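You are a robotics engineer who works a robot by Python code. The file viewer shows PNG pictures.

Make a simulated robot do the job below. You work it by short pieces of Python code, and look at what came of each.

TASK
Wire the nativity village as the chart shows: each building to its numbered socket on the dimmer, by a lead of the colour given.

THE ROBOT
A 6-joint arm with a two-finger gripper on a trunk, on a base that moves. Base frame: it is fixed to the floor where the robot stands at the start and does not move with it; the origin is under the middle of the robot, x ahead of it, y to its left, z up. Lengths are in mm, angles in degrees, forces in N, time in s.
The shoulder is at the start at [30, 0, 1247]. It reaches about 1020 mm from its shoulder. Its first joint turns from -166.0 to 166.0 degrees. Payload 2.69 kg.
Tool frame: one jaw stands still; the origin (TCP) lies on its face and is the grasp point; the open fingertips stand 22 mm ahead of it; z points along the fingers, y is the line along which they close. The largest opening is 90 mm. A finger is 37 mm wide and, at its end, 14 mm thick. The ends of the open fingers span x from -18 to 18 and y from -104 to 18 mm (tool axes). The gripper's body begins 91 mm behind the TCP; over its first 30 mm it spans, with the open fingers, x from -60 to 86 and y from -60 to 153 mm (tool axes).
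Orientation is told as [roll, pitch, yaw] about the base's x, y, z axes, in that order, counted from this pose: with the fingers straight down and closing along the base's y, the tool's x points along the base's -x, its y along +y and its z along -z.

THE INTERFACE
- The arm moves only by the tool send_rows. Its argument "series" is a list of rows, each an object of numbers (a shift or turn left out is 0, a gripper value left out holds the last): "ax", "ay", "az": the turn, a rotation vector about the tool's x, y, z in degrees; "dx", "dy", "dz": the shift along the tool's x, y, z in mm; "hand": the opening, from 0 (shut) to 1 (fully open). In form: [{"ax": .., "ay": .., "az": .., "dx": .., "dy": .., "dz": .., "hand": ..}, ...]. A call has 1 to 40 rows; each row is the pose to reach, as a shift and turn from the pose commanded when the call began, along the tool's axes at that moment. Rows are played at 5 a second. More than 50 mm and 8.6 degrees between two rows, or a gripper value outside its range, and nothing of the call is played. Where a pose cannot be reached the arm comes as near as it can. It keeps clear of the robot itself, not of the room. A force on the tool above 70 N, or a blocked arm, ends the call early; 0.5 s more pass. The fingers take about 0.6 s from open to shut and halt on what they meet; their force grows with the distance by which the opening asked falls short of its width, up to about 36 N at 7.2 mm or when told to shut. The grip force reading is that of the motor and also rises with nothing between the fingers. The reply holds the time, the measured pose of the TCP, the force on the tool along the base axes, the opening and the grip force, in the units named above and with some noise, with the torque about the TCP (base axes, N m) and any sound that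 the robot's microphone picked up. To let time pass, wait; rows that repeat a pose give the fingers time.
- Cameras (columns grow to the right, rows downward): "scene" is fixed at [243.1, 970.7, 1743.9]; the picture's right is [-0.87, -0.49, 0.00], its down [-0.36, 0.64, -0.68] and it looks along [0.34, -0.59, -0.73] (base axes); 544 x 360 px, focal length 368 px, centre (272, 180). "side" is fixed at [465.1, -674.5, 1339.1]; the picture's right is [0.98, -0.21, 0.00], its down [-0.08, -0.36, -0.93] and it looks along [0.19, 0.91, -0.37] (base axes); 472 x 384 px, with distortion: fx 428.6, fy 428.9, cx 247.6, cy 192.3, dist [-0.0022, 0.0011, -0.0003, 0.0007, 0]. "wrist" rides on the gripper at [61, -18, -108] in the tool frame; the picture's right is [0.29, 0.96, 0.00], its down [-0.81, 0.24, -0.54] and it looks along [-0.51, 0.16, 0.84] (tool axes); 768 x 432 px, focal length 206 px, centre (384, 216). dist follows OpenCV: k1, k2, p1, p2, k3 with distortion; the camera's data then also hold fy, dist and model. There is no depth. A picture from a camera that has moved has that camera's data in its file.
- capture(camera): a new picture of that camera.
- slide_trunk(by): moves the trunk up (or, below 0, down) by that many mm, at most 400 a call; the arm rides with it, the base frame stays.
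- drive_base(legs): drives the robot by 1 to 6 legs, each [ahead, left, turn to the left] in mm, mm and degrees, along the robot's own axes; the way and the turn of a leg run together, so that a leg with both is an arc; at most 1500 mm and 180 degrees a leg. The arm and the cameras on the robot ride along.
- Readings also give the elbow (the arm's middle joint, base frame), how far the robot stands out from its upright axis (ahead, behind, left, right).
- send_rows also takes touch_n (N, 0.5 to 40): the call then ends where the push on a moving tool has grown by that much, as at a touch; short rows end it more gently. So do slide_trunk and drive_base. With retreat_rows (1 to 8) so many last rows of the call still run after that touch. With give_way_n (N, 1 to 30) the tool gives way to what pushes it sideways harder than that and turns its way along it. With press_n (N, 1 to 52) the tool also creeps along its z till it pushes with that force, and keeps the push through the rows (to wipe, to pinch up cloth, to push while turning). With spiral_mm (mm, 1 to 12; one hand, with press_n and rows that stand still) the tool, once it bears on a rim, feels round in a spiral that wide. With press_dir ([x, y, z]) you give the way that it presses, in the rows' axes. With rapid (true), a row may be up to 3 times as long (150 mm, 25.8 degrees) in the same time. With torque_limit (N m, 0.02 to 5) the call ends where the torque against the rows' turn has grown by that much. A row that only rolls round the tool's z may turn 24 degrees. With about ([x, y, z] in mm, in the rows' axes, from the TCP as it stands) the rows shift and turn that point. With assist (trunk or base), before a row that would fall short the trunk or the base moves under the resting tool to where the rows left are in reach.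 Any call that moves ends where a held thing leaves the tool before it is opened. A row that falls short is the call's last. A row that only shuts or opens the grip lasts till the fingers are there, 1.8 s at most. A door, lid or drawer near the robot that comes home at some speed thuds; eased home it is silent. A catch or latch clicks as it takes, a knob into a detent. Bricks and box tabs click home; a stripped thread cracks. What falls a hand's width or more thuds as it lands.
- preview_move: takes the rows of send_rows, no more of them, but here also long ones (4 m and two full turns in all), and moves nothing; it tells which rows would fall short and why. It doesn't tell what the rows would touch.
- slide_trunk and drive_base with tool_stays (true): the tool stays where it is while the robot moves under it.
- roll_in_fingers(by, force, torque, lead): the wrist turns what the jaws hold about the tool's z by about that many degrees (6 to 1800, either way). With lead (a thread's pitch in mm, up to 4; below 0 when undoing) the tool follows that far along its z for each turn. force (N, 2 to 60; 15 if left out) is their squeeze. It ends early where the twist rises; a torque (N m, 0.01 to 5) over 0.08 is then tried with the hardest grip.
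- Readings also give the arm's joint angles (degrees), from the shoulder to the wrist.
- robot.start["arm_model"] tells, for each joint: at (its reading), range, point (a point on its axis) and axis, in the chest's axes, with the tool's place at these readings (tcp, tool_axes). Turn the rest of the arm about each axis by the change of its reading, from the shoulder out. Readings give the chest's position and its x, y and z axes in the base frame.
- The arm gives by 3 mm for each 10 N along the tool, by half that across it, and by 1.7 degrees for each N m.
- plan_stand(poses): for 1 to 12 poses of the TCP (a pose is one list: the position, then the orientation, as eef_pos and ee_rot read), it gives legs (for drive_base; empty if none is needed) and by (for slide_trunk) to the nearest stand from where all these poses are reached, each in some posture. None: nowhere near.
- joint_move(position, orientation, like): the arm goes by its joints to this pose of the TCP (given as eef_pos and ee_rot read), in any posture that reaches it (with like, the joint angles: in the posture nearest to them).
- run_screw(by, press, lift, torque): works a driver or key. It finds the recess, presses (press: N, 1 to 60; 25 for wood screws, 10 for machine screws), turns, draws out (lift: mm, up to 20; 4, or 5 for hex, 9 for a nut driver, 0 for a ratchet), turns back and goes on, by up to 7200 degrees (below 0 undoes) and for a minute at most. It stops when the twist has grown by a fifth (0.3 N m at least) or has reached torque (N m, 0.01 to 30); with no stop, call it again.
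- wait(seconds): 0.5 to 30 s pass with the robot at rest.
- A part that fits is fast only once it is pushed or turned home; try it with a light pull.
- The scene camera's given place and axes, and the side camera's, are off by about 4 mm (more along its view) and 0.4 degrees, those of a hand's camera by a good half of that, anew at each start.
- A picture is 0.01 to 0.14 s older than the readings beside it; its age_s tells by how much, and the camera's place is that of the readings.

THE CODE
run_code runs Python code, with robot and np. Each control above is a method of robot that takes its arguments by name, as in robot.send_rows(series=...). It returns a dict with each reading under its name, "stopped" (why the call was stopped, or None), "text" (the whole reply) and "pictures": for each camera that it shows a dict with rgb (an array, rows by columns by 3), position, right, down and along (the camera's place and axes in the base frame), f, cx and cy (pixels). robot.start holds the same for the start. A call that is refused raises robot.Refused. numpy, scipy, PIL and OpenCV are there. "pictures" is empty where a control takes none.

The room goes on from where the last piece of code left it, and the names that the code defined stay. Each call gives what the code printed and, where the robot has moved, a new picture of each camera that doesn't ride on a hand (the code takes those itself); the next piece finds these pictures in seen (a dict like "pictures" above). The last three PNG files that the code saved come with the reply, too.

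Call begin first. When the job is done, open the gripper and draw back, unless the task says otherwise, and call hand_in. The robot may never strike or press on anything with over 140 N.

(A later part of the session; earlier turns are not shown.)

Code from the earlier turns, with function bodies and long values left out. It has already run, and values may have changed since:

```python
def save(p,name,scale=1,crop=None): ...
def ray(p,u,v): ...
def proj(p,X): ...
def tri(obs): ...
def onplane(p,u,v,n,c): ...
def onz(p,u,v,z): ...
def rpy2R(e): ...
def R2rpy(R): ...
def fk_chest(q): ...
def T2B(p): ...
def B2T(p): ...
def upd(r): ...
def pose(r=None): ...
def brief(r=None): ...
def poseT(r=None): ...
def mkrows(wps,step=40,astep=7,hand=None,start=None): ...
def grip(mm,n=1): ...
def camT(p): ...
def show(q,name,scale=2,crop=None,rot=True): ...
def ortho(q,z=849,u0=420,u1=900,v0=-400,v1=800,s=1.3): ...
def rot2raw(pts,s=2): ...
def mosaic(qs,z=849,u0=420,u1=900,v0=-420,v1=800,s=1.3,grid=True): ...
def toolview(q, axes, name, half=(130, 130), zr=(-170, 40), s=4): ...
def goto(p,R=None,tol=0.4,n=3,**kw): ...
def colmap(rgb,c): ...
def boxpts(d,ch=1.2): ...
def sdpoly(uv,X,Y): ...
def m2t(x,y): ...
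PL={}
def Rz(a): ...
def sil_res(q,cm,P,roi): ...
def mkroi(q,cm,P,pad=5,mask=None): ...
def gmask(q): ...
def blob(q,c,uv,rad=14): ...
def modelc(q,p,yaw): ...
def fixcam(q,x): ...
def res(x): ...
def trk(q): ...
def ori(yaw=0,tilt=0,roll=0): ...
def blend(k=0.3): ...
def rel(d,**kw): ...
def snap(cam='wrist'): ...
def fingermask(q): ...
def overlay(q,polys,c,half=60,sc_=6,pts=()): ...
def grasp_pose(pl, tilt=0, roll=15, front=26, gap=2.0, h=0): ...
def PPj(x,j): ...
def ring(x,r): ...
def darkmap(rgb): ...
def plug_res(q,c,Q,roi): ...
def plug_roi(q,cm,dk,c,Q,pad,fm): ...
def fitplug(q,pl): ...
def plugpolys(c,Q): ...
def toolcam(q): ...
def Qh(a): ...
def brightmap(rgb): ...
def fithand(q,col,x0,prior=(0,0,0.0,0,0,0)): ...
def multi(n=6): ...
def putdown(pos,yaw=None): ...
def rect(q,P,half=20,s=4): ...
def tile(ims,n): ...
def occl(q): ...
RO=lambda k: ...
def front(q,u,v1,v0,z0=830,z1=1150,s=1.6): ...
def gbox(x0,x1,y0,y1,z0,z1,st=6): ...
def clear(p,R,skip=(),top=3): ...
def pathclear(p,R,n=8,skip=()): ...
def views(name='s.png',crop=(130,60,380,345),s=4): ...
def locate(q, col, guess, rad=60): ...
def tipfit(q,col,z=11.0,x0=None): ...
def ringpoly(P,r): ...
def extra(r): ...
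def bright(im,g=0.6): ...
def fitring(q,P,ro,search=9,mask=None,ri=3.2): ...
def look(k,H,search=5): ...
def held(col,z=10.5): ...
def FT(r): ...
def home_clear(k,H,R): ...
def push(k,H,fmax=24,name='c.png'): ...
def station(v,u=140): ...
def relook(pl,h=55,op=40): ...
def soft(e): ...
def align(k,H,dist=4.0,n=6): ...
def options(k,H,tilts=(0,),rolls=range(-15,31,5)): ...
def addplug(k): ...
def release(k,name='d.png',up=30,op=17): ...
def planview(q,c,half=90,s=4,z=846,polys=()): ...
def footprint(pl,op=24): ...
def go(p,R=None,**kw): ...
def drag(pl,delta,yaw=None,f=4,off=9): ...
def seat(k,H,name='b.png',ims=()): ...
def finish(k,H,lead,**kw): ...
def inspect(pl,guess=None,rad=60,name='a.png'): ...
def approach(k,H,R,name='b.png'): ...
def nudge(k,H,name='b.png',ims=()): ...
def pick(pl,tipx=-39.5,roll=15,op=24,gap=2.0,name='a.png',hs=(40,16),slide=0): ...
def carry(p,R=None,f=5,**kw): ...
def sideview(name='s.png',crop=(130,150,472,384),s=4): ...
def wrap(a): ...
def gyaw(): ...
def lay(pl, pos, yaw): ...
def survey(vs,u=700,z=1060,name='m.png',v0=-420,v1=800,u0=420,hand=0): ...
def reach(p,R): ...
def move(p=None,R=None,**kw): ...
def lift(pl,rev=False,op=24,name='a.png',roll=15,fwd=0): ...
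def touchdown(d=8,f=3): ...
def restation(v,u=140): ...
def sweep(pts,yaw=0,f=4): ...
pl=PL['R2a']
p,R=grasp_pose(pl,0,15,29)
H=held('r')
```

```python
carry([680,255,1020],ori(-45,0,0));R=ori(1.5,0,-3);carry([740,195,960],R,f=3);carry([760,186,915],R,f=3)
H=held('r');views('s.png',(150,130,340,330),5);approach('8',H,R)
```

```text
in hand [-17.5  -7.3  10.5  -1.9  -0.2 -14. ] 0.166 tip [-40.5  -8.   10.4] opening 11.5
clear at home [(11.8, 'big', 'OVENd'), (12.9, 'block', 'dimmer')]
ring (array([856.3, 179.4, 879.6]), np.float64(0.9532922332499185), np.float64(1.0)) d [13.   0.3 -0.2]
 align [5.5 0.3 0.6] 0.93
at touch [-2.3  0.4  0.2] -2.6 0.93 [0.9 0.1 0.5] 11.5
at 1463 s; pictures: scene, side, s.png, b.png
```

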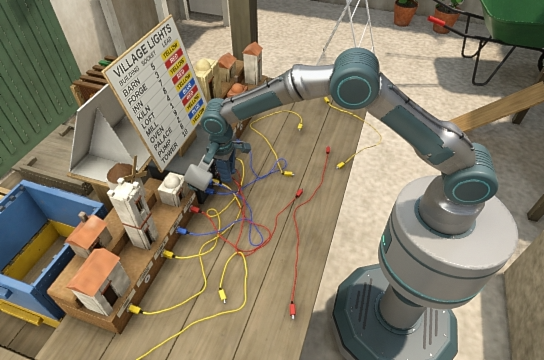

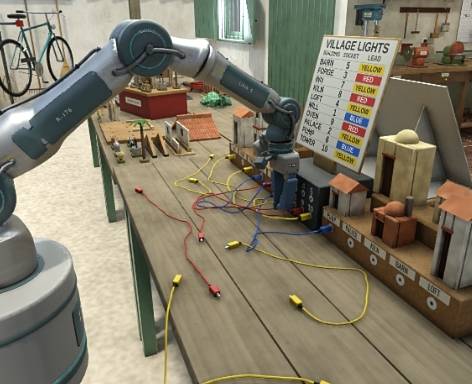

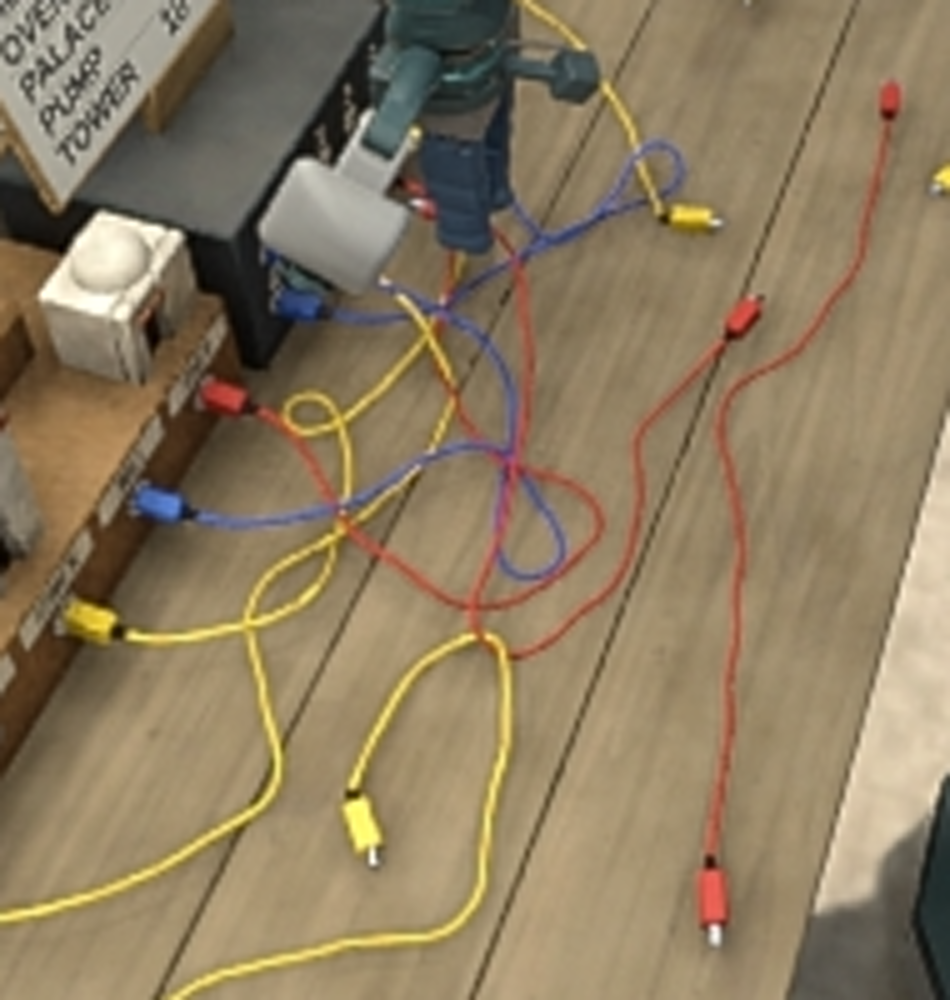

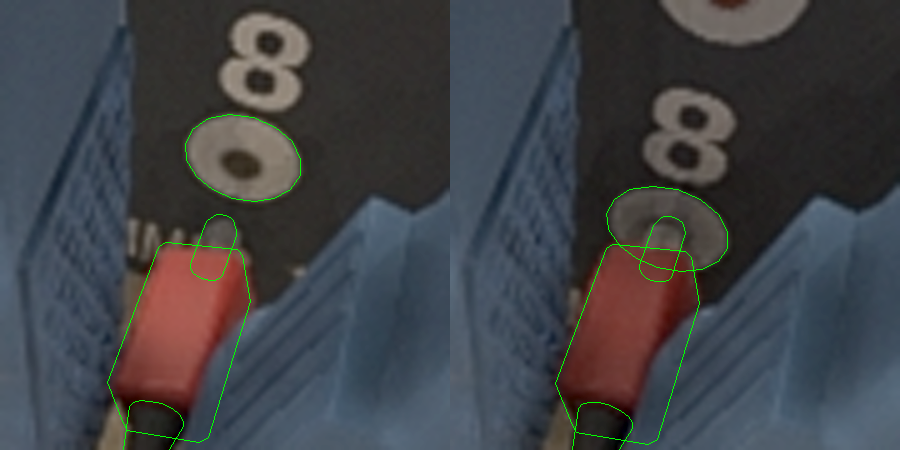

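```python
if finish('8',H,'R2a'):
    rel([-40,0,50])
    survey([(680,330),(680,60)],z=1060,v0=-300,v1=620)
```

```text
push 0.6:3/1/-0 1.0:4/1/1 3.8:6/0/0 4.3:8/0/0 4.3:10/-1/2 7.1:9/1/1 8.7:8/0/0 ['heard: snap'] 9.3:8/1/0 9.3:12/2/0 9.4:15/1/1 9.4:19/1/3 op 11.5 snapped True
pull [ 5.6 -1.4 -1.7] depth 9.4 []
8 done
at 1481 s; pictures: scene, side, c.png, d.png, m.png
```

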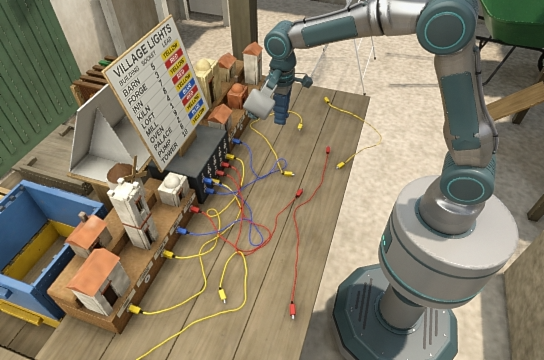

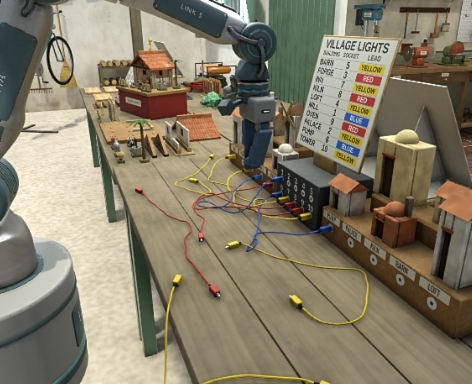

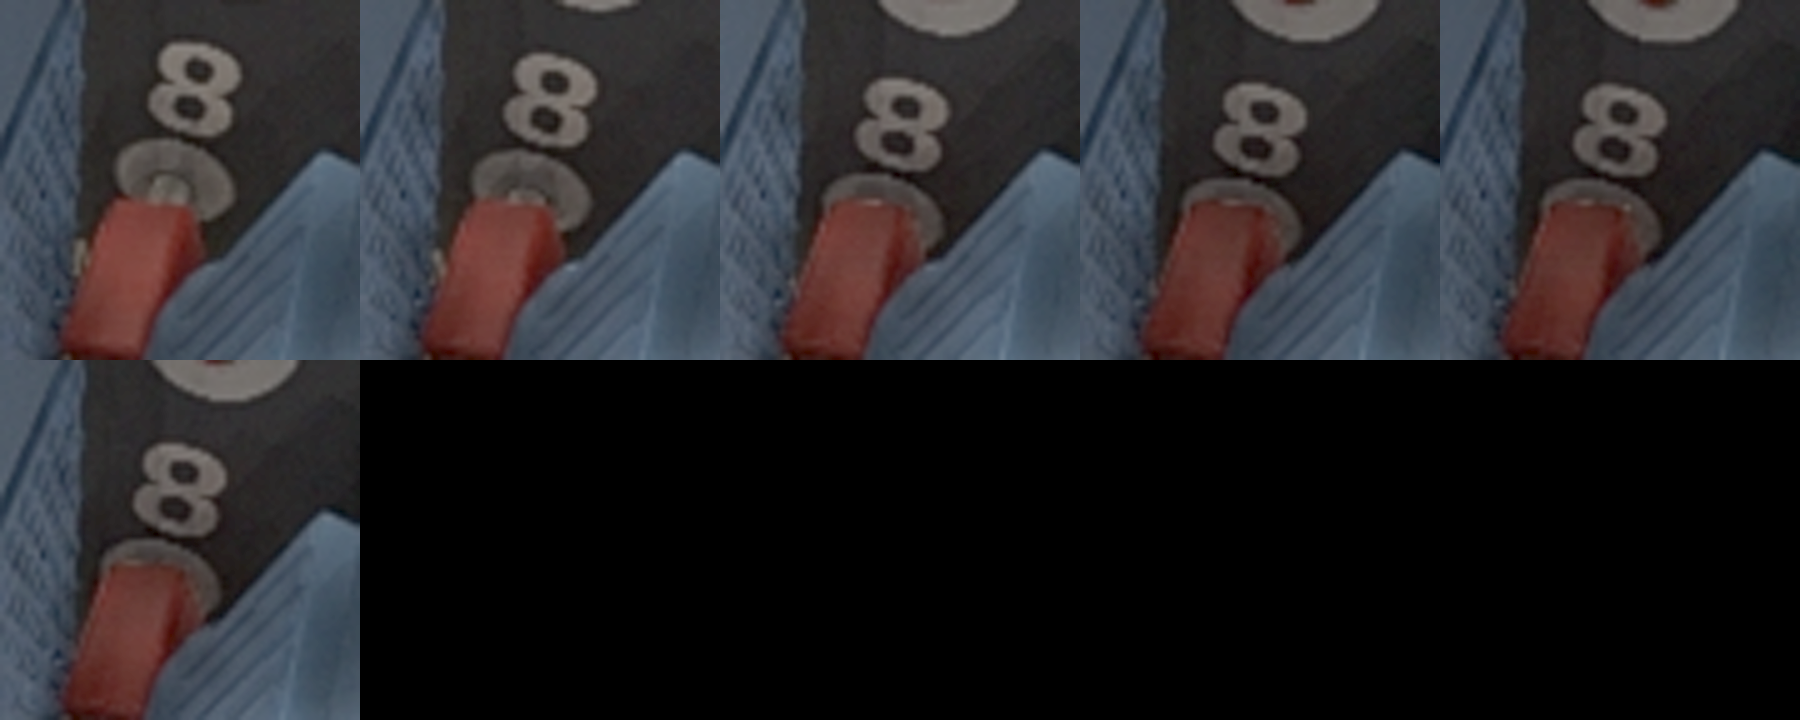

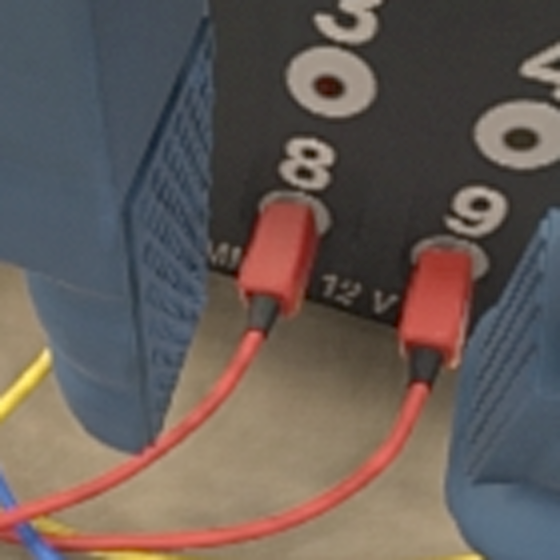

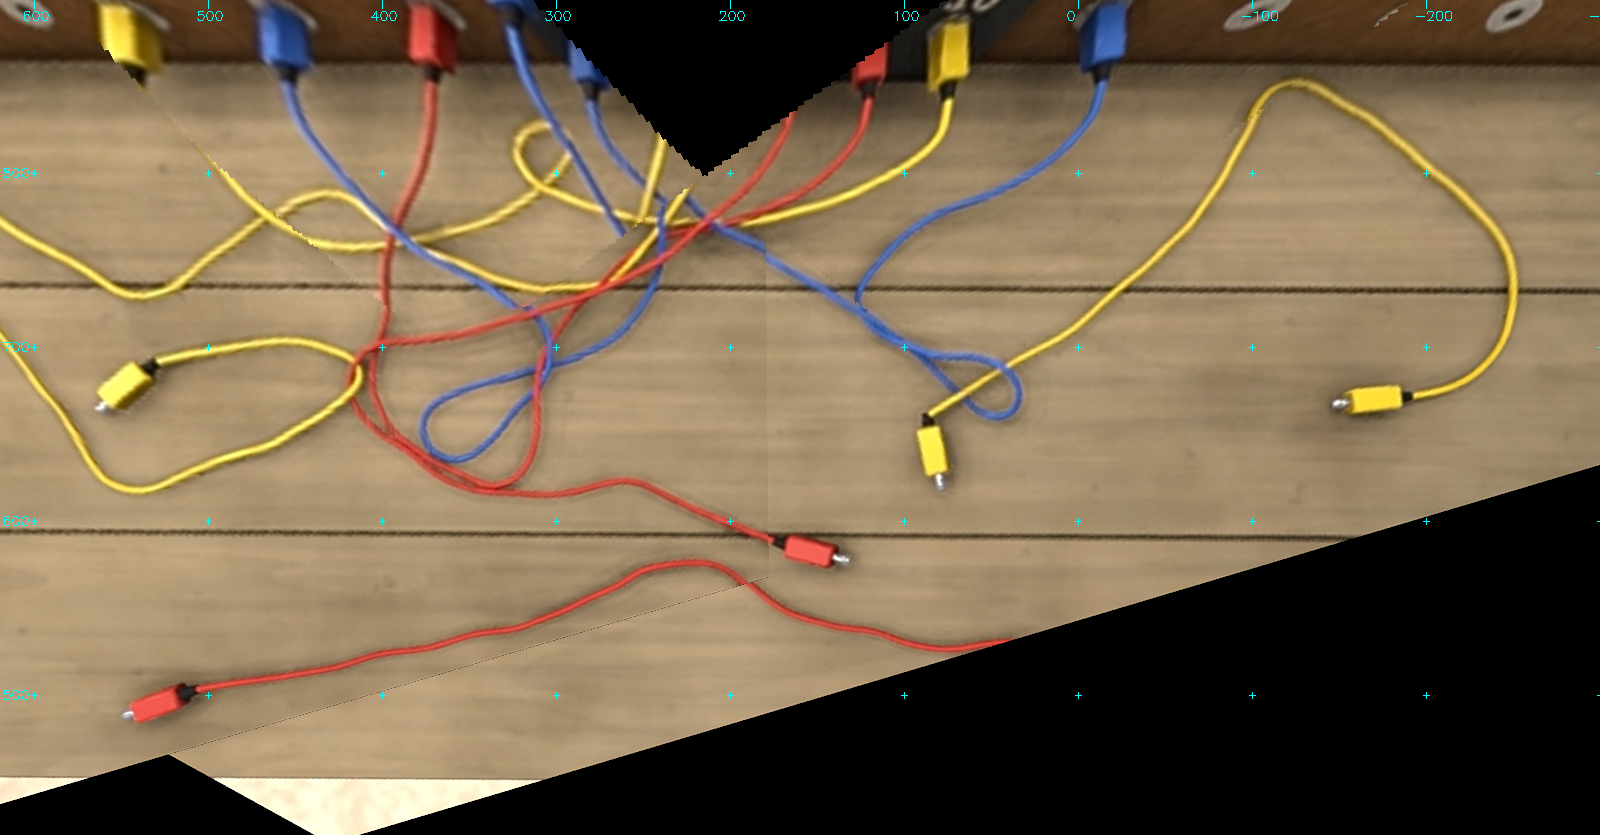

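```python
pl=PL['Y5a']
lift(pl,rev=True,op=22,fwd=7)
carry([645,115,895],ori(-40,0,15));lay(pl,[645,140],-255)
pl['yaw']=105
inspect(pl,None,30,name='b.png')
```

```text
fit [641.5  83.2 848.6] -171.0 0.162 d [0.7 0.7 0. ]
fit [641.4  82.7 848.6] -171.0 0.202 d [-0.1 -0.5  0. ]
touchdown 861.2 0.7
 more 861.2 2.7
 more 861.2 2.6
 more 861.2 5.6
z 863.3 861.2 opening 11.6 35.2
laid at z 861.2
seen [(array([645.1, 133.7, 848.6]), 106, np.float64(0.23))]
clear [(106.4, 'mov', 'plug9'), (107.1, 'mov', 'plug10')]
at 1508 s; pictures: scene, side, a.png, b.png
```

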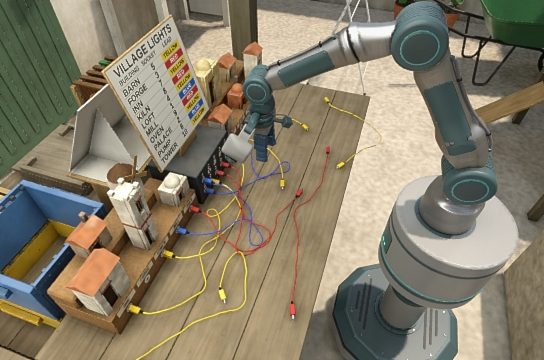

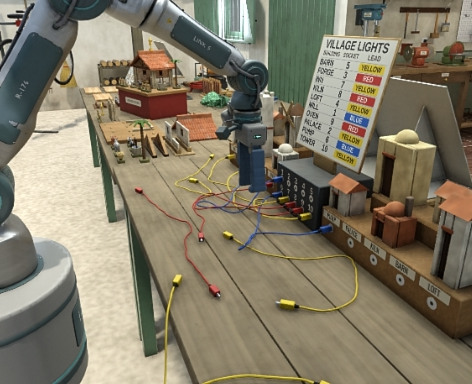

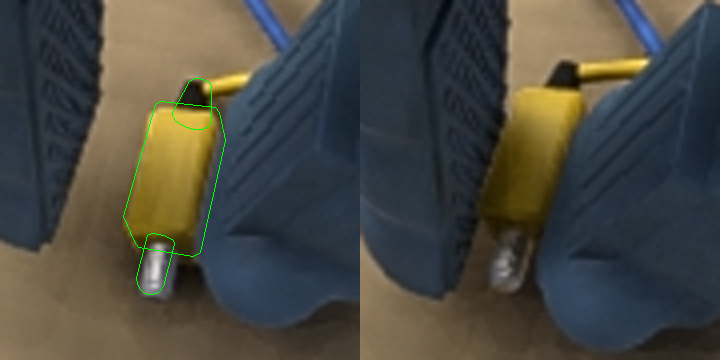

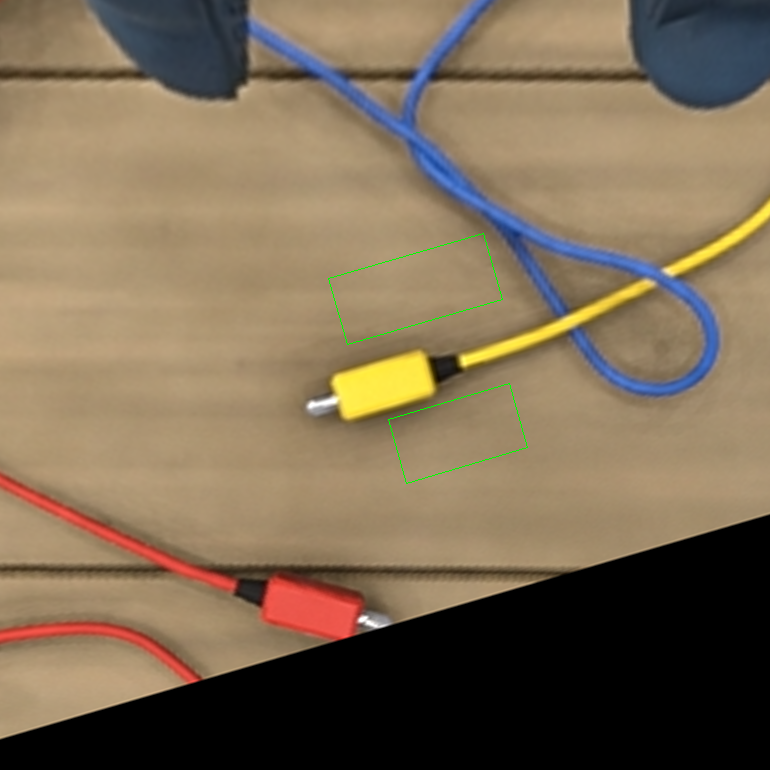

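```python
p,R=grasp_pose(pl,0,15,29);go(p+[0,0,90],R,hand=24/90)
pick(pl,tipx=-39.5)
H=held('y');options('5',H,(0,),range(-10,26,5))
carry([660,150,950],ori(60,0,12),f=3);R=ori(1,0,10);carry([720,125,965],R,f=3);carry([755,105,950],R,f=3)
H=held('y');approach('5',H,R);views('s.png',(190,80,380,280),5)
```

```text
fit [646.3 131.5 848.6] 104.8 0.195 d [ 1.2 -2.1  0. ]
fit [646.7 131.6 848.6] 104.2 0.182 d [0.4 0.1 0. ]
touchdown 861.2 0.7
 more 861.2 2.7
 more 861.1 5.8
z 864.1 861.1 trim -0.6 opening 11.9 11.9 36.3
in hand [-15.9  -7.4  10.5  -1.4   1.7 -14.2] 0.176 tip [-38.9  -7.9  11.2] opening 11.9
5 tilt 0 -10:34 fix/plug9 | -5:37 fix/plug9 | 0:37 mov/PUMP | 5:36 mov/PUMP | 10:36 mov/PUMP | 15:33 block/PUMPr | 20:30 block/PUMPr | 25:28 block/PUMPr
in hand [-17.4  -7.2  10.5  -1.5  -2.5 -17.1] 0.209 tip [-40.3  -7.8   9.5] opening 11.9
clear at home [(36.5, 'block', 'PUMPr'), (46.3, 'motor', 'PUMPr')]
ring (array([856.3,  99.1, 925.1]), np.float64(0.9392867173659042), np.float64(1.0)) d [13.5 -0.5 -1. ]
 align [5.8 0.5 1. ] 0.94
 align [ 5.8  0.1 -0.7] 0.94
at touch [-2.5  0.7  0. ] -3.1 0.92 [-2.4  0.5  0.2] 11.9
at 1540 s; pictures: scene, side, a.png, b.png, s.png
```

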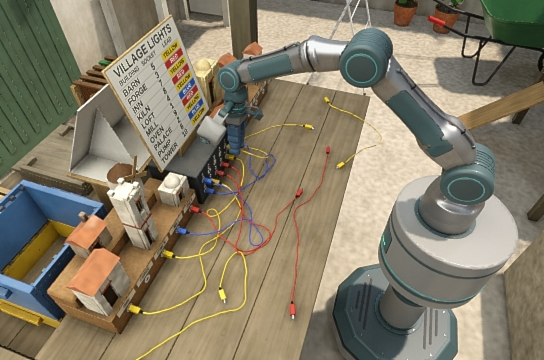

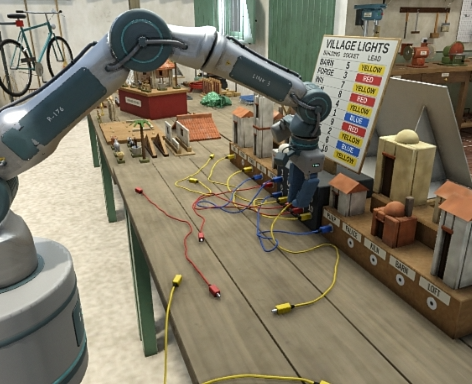

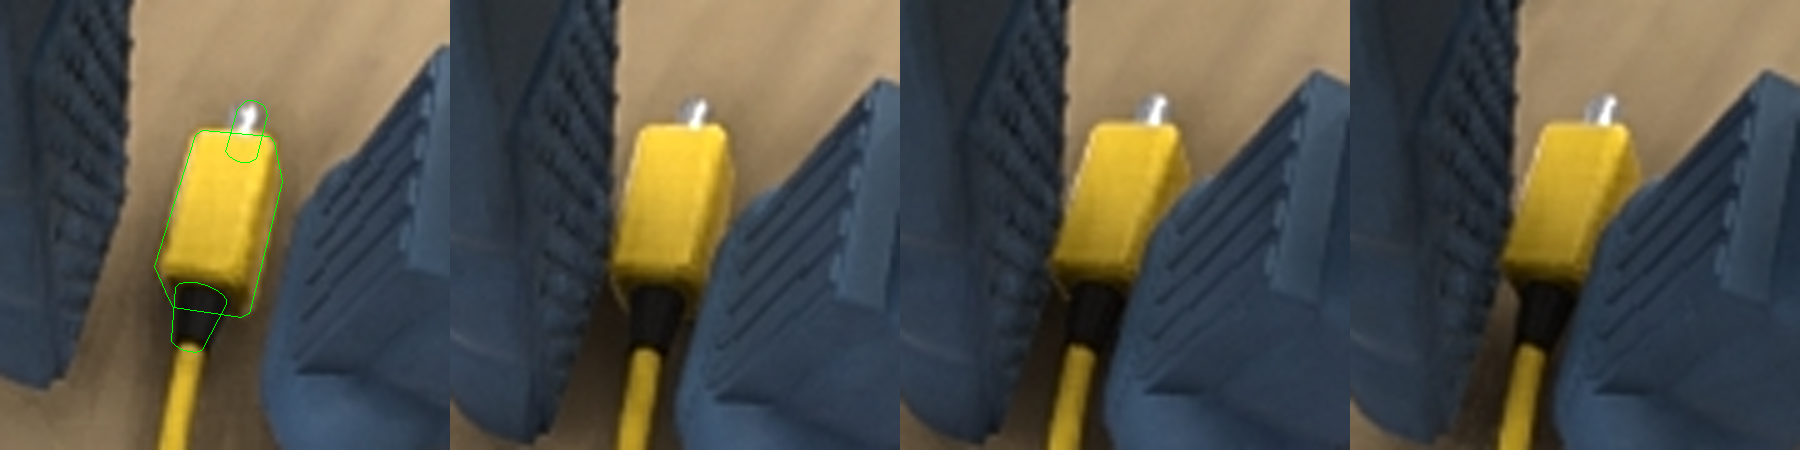

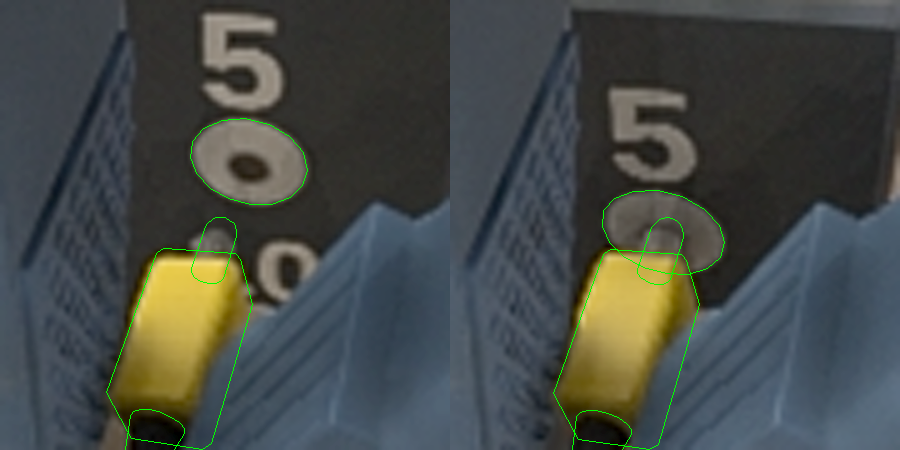

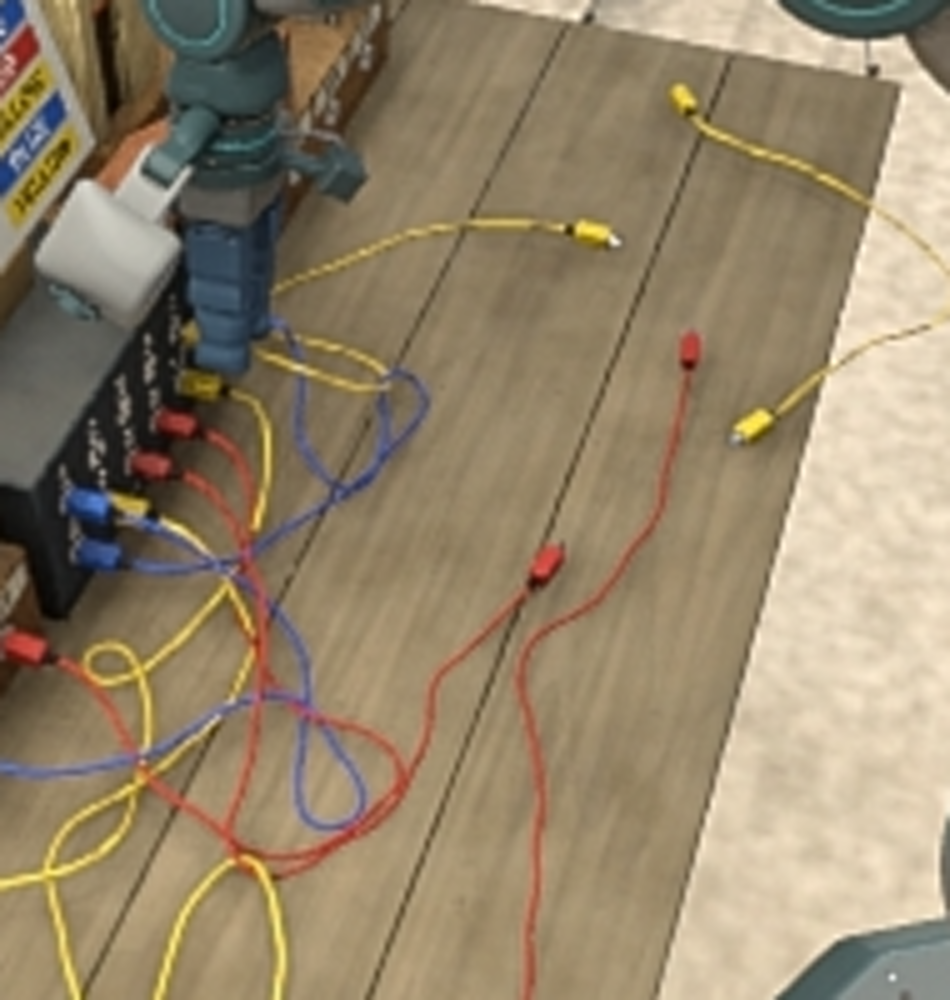

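```python
if finish('5',H,'Y5a'):
    rel([-40,0,30]);move([680,100,1050],ori(0,0,0),hand=0)
    station(20,120)
    survey([(680,-30),(660,-250)],z=1060,v0=-480,v1=300)
```

```text
push 4.2:3/-1/-0 4.3:8/-1/0 3.8:8/-0/0 4.3:9/-1/1 8.5:7/-0/2 9.0:8/-1/1 ['heard: snap'] 10.9:9/-1/1 10.9:13/-2/0 11.0:17/-0/2 op 11.9 snapped True
pull [ 3.8 -1.1 -2.6] depth 10.9 []
5 done
base [119.8  18.8   0. ] 11.8 None
t 1555.0 T [ 678.5    3.5 1049.3] rpyT [ 0.3 -0.1 -0. ] F [-0.6  0.  -0.4] open 0.0 27.3 q [ 2.6 19.5  0.  96.2  0.3 64.  -2. ] stop None
at 1557 s; pictures: scene, side, c.png, d.png, m.png
```

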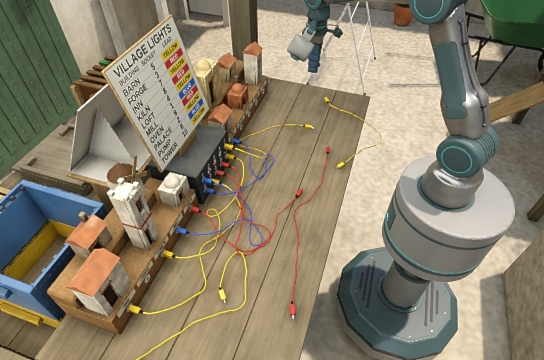

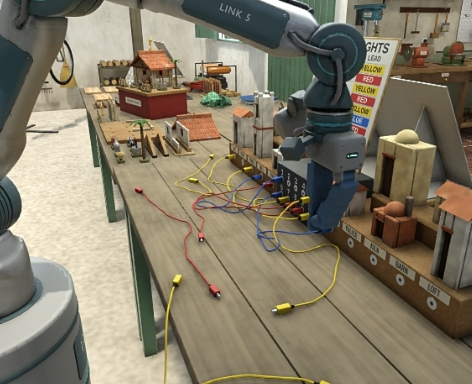

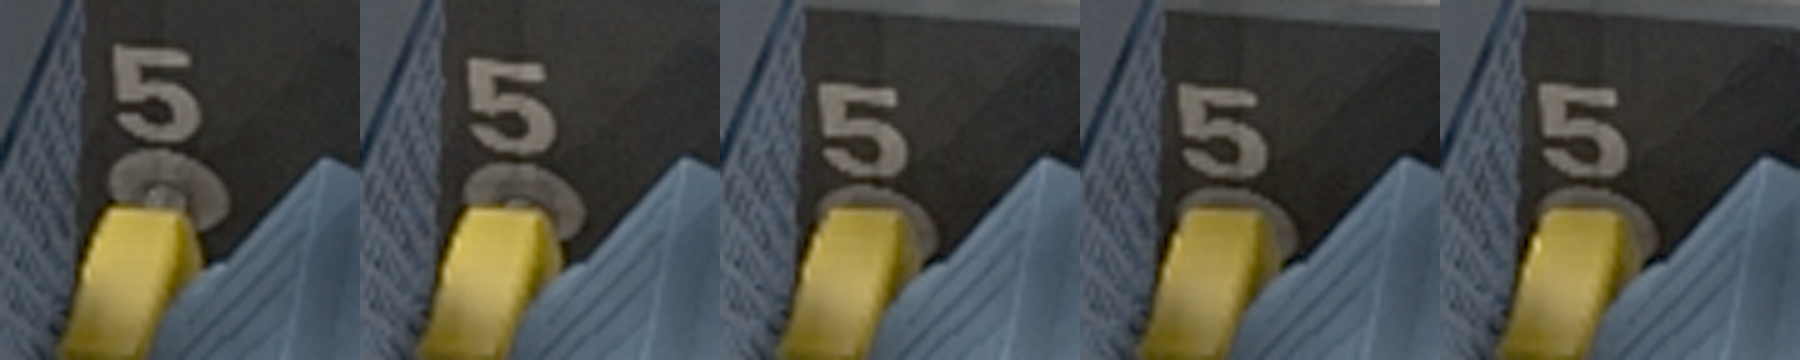

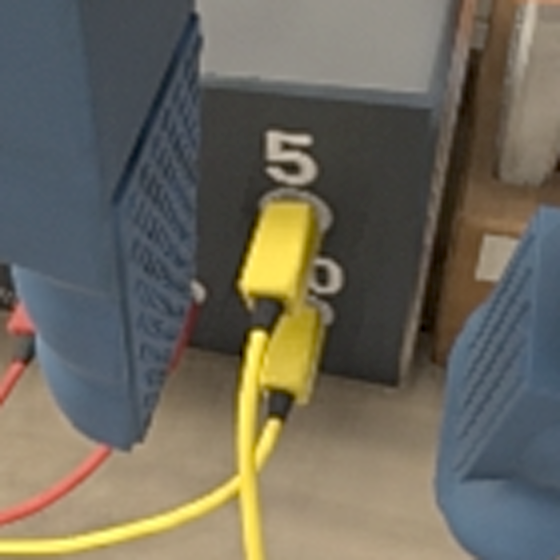

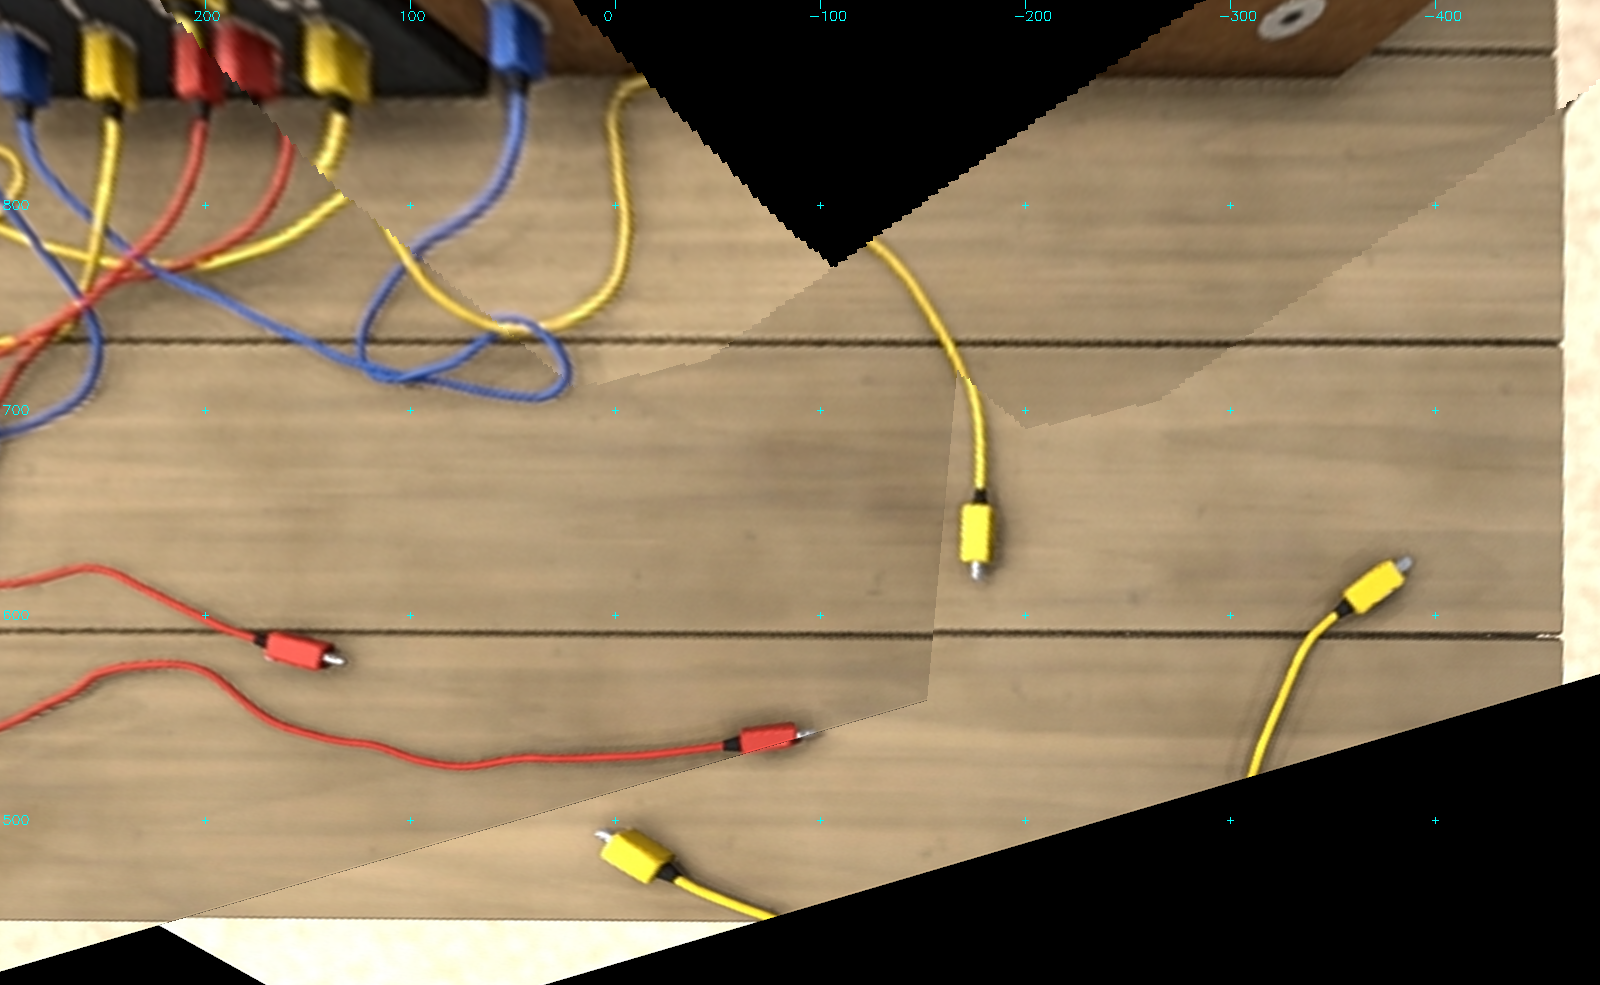

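```python
move([680,-100,1050],ori(0,0,0));station(130,120)
pl=PL['Y5b'];inspect(pl,[640,-176],25,name='b.png')
if pl['yaw']>0: pl['yaw']-=360
move([660,-170,985],ori(-90,0,5));p,R=grasp_pose(pl,0,15,29);move(p+[0,0,90],R,hand=24/90);brief()
pick(pl,tipx=-40)
H=held('y');options('BARN',H,(0,2,4),range(-10,26,5))
```

```text
base [117.4 127.3   0. ] 11.9 None
t 1560.4 T [ 678.4   11.3 1051.1] rpyT [ 0.1 -0.1 -0.3] F [ 1.8 -0.5  0.4] open 0.0 27.6 q [ 13.3  21.3   0.   93.3   0.   65.3 -12.5] stop None
seen [(array([ 639.1, -177.3,  848.6]), -182, np.float64(0.23))]
clear [(129.2, 'cam', 'platR'), (138.6, 'cam', 'KILN')]
t 1568.8 T [ 657.3 -185.5  953.5] rpyT [ 15.3   0.  177.8] F [-0.3 -0.4 -0.3] open 23.9 0.2 q [ 27.   30.8   0.   95.5 -18.5  48.7 167.6] stop None
fit [ 642.7 -175.8  848.6] -184.5 0.193 d [3.6 1.5 0. ]
fit [ 642.3 -176.4  848.6] -185.5 0.221 d [-0.4 -0.6  0. ]
touchdown 861.5 0.7
 more 861.3 0.6
 more 861.2 3.5
z 864.5 861.2 trim -2.6 opening 11.3 11.3 36.0
in hand [-17.2  -7.1  10.5  -2.4   2.2 -15.1] 0.189 tip [-40.1  -8.1  11.4] opening 11.3
BARN tilt 0 -10:3 block/KILN | -5:6 block/KILN | 0:3 big/KILNd | 5:9 big/KILNd | 10:15 big/KILNd | 15:5 block/LOFT | 20:1 block/LOFT | 25:1 block/LOFT
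BARN tilt 2 -10:6 block/KILN | -5:8 block/KILN | 0:5 big/KILNd | 5:11 big/KILNd | 10:18 big/KILNd | 15:8 block/LOFT | 20:5 block/LOFT | 25:4 block/LOFT
BARN tilt 4 -10:10 block/KILN | -5:11 block/KILN | 0:9 big/KILNd | 5:14 big/KILNd | 10:20 block/LOFT | 15:12 block/LOFT | 20:9 block/LOFT | 25:8 block/LOFT
at 1584 s; pictures: scene, side, b.png, a.png
```

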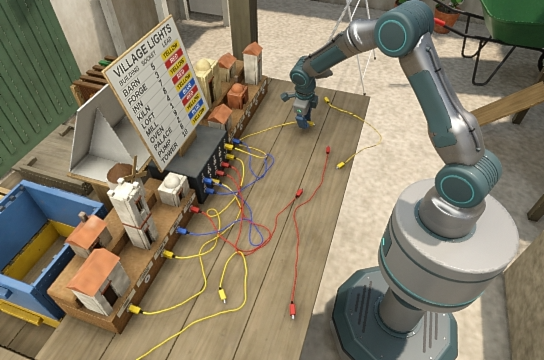

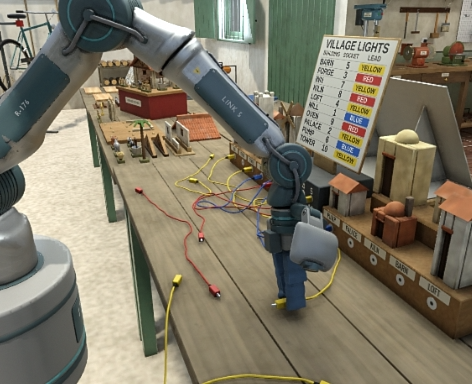

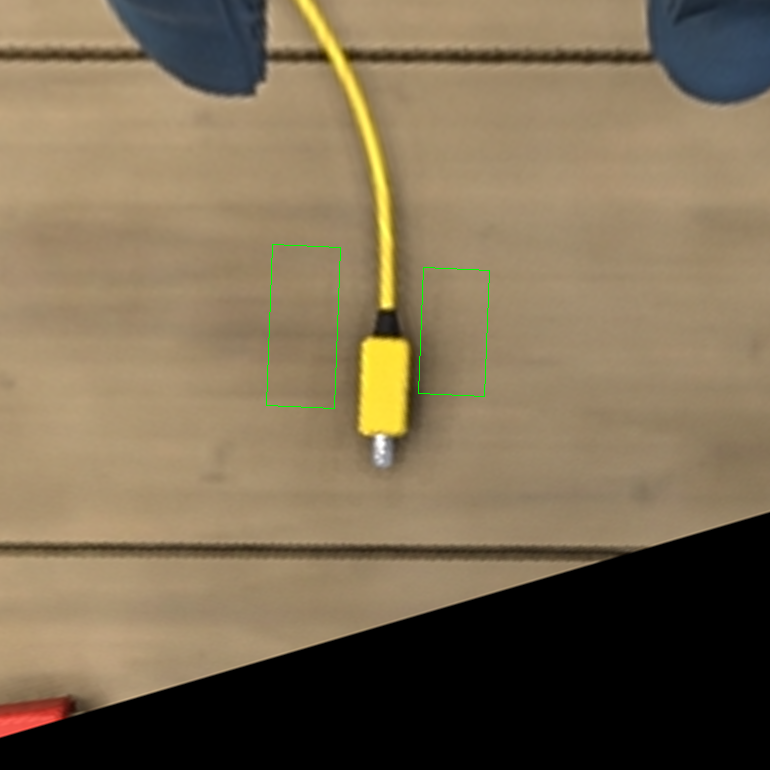

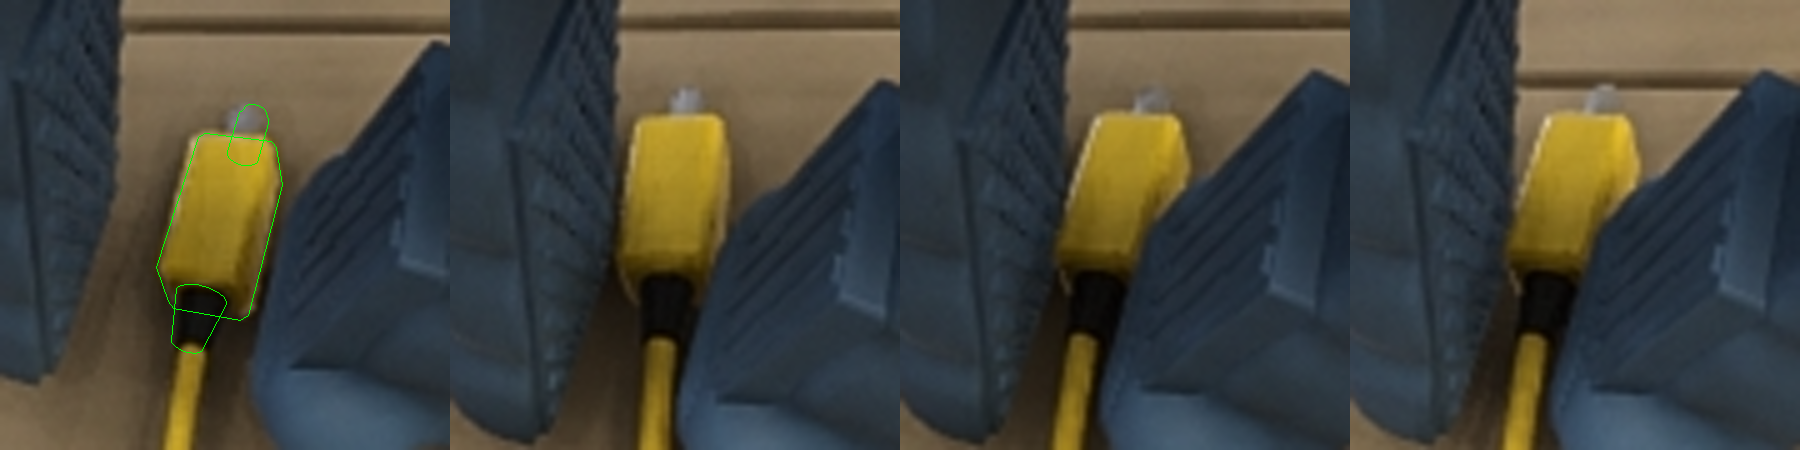

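```python
carry([640,-230,920],ori(-130,0,15),f=3);carry([640,-300,930],ori(-80,0,12),f=3)
restation(20,140)
R=ori(2,2,10);carry([720,-250,930],R,f=3);carry([760,-218,910],R,f=3)
H=held('y');approach('BARN',H,R);views('s.png',(190,60,380,260),5)
```

```text
base [142.3  22.5   0. ] 11.6 None
t 1592.8 T [ 640.9 -297.2  930.8] rpyT [ 11.9  -0.5 -80. ] F [-0.   0.3 -0.7] open 11.3 35.8 q [ 38.6  28.    0.  103.9  13.2  40.4  32.5] stop None
in hand [-17.9  -6.8  10.5  -0.4   1.7  -6.8] 0.171 tip [-40.9  -6.9  11.2] opening 11.3
clear at home [(16.6, 'block', 'LOFT'), (19.3, 'big', 'KILNd')]
ring (array([ 865.7, -220.2,  878.6]), np.float64(0.9458874235036411), np.float64(0.9749478079331941)) d [12.8  0.6 -1.3]
 align [ 6.2  1.3 -0.2] 0.93
 align [ 5.3  0.5 -0.7] 0.94
at touch [-0.3  0.3 -1.2] -1.6 0.9 [-0.6  1.5  1. ] 11.3
at touch [-1.3  0.7 -1. ] -2.7 0.89 [ 2.5 -1.1 -2.1] 11.3
at touch [-1.9 -0.2 -0.6] -2.9 0.9 [-0.4  0.4  1.5] 11.3
at touch [-0.7 -0.6  1.4] 0.6 0.86 [ 1.1 -1.7  1.8] 11.3
at 1614 s; pictures: scene, side, b.png, s.png
```

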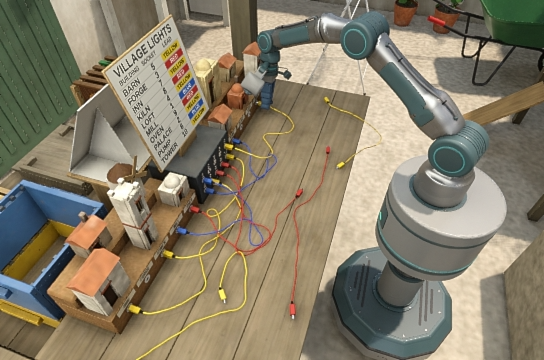

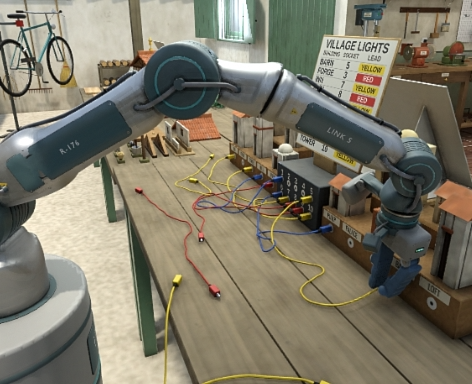

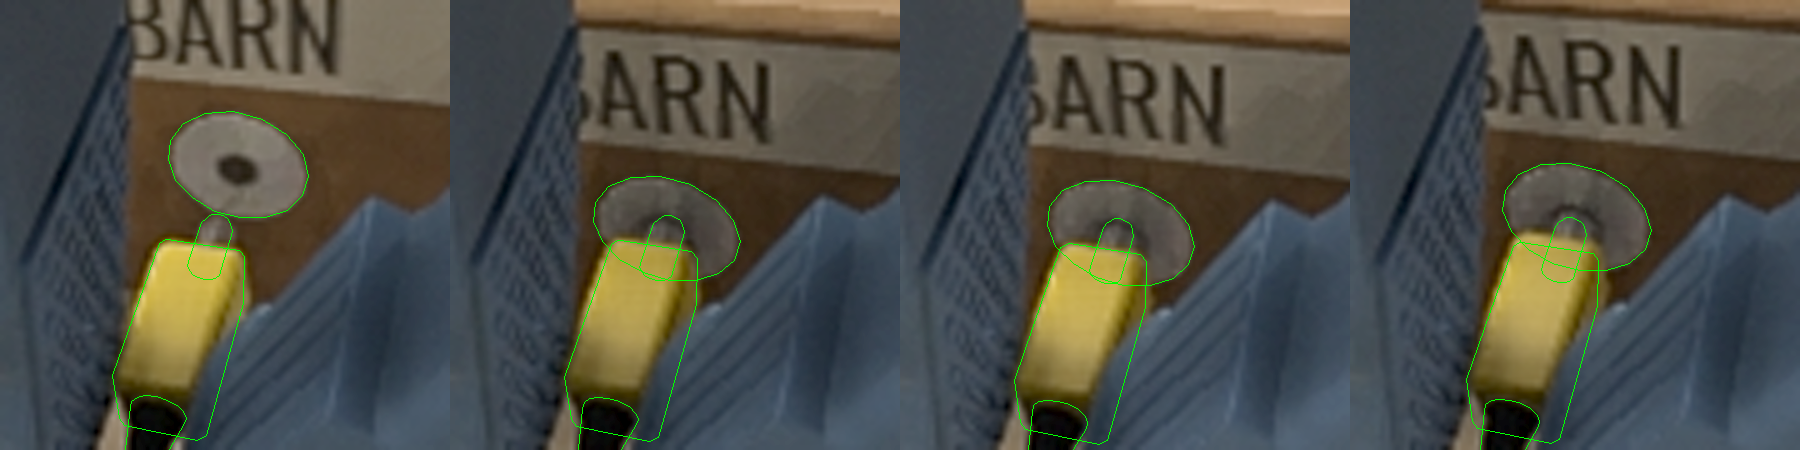

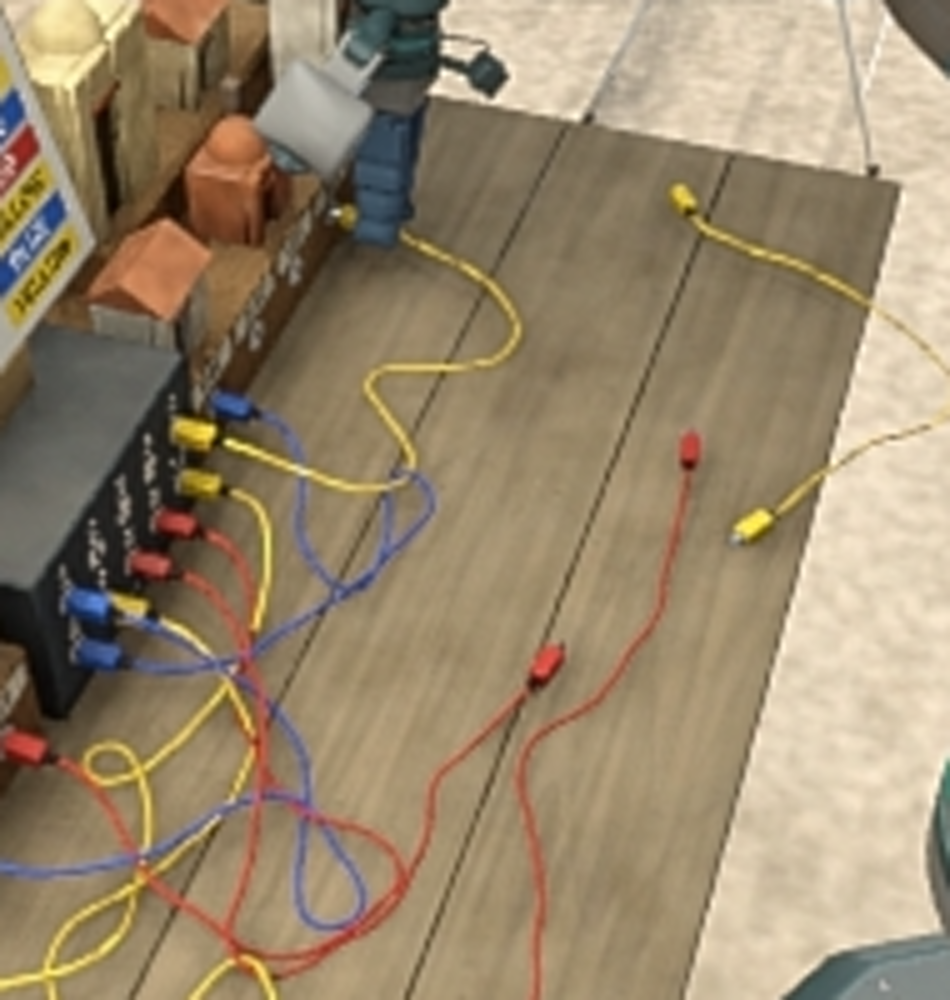

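```python
H['dz']=1.5
finish('BARN',H,'Y5b')
```

```text
push 0.3:2/1/-1 0.6:4/1/0 1.9:7/0/1 2.9:10/1/0 3.3:11/0/0 4.1:15/-0/0 4.9:12/-1/1 6.9:12/-1/1 ['heard: snap'] 7.0:17/-0/1 op 11.3 snapped True
pull [ 4.2 -2.4 -1.1] depth 6.9 []
BARN done
at 1626 s; pictures: scene, side, c.png, d.png
```

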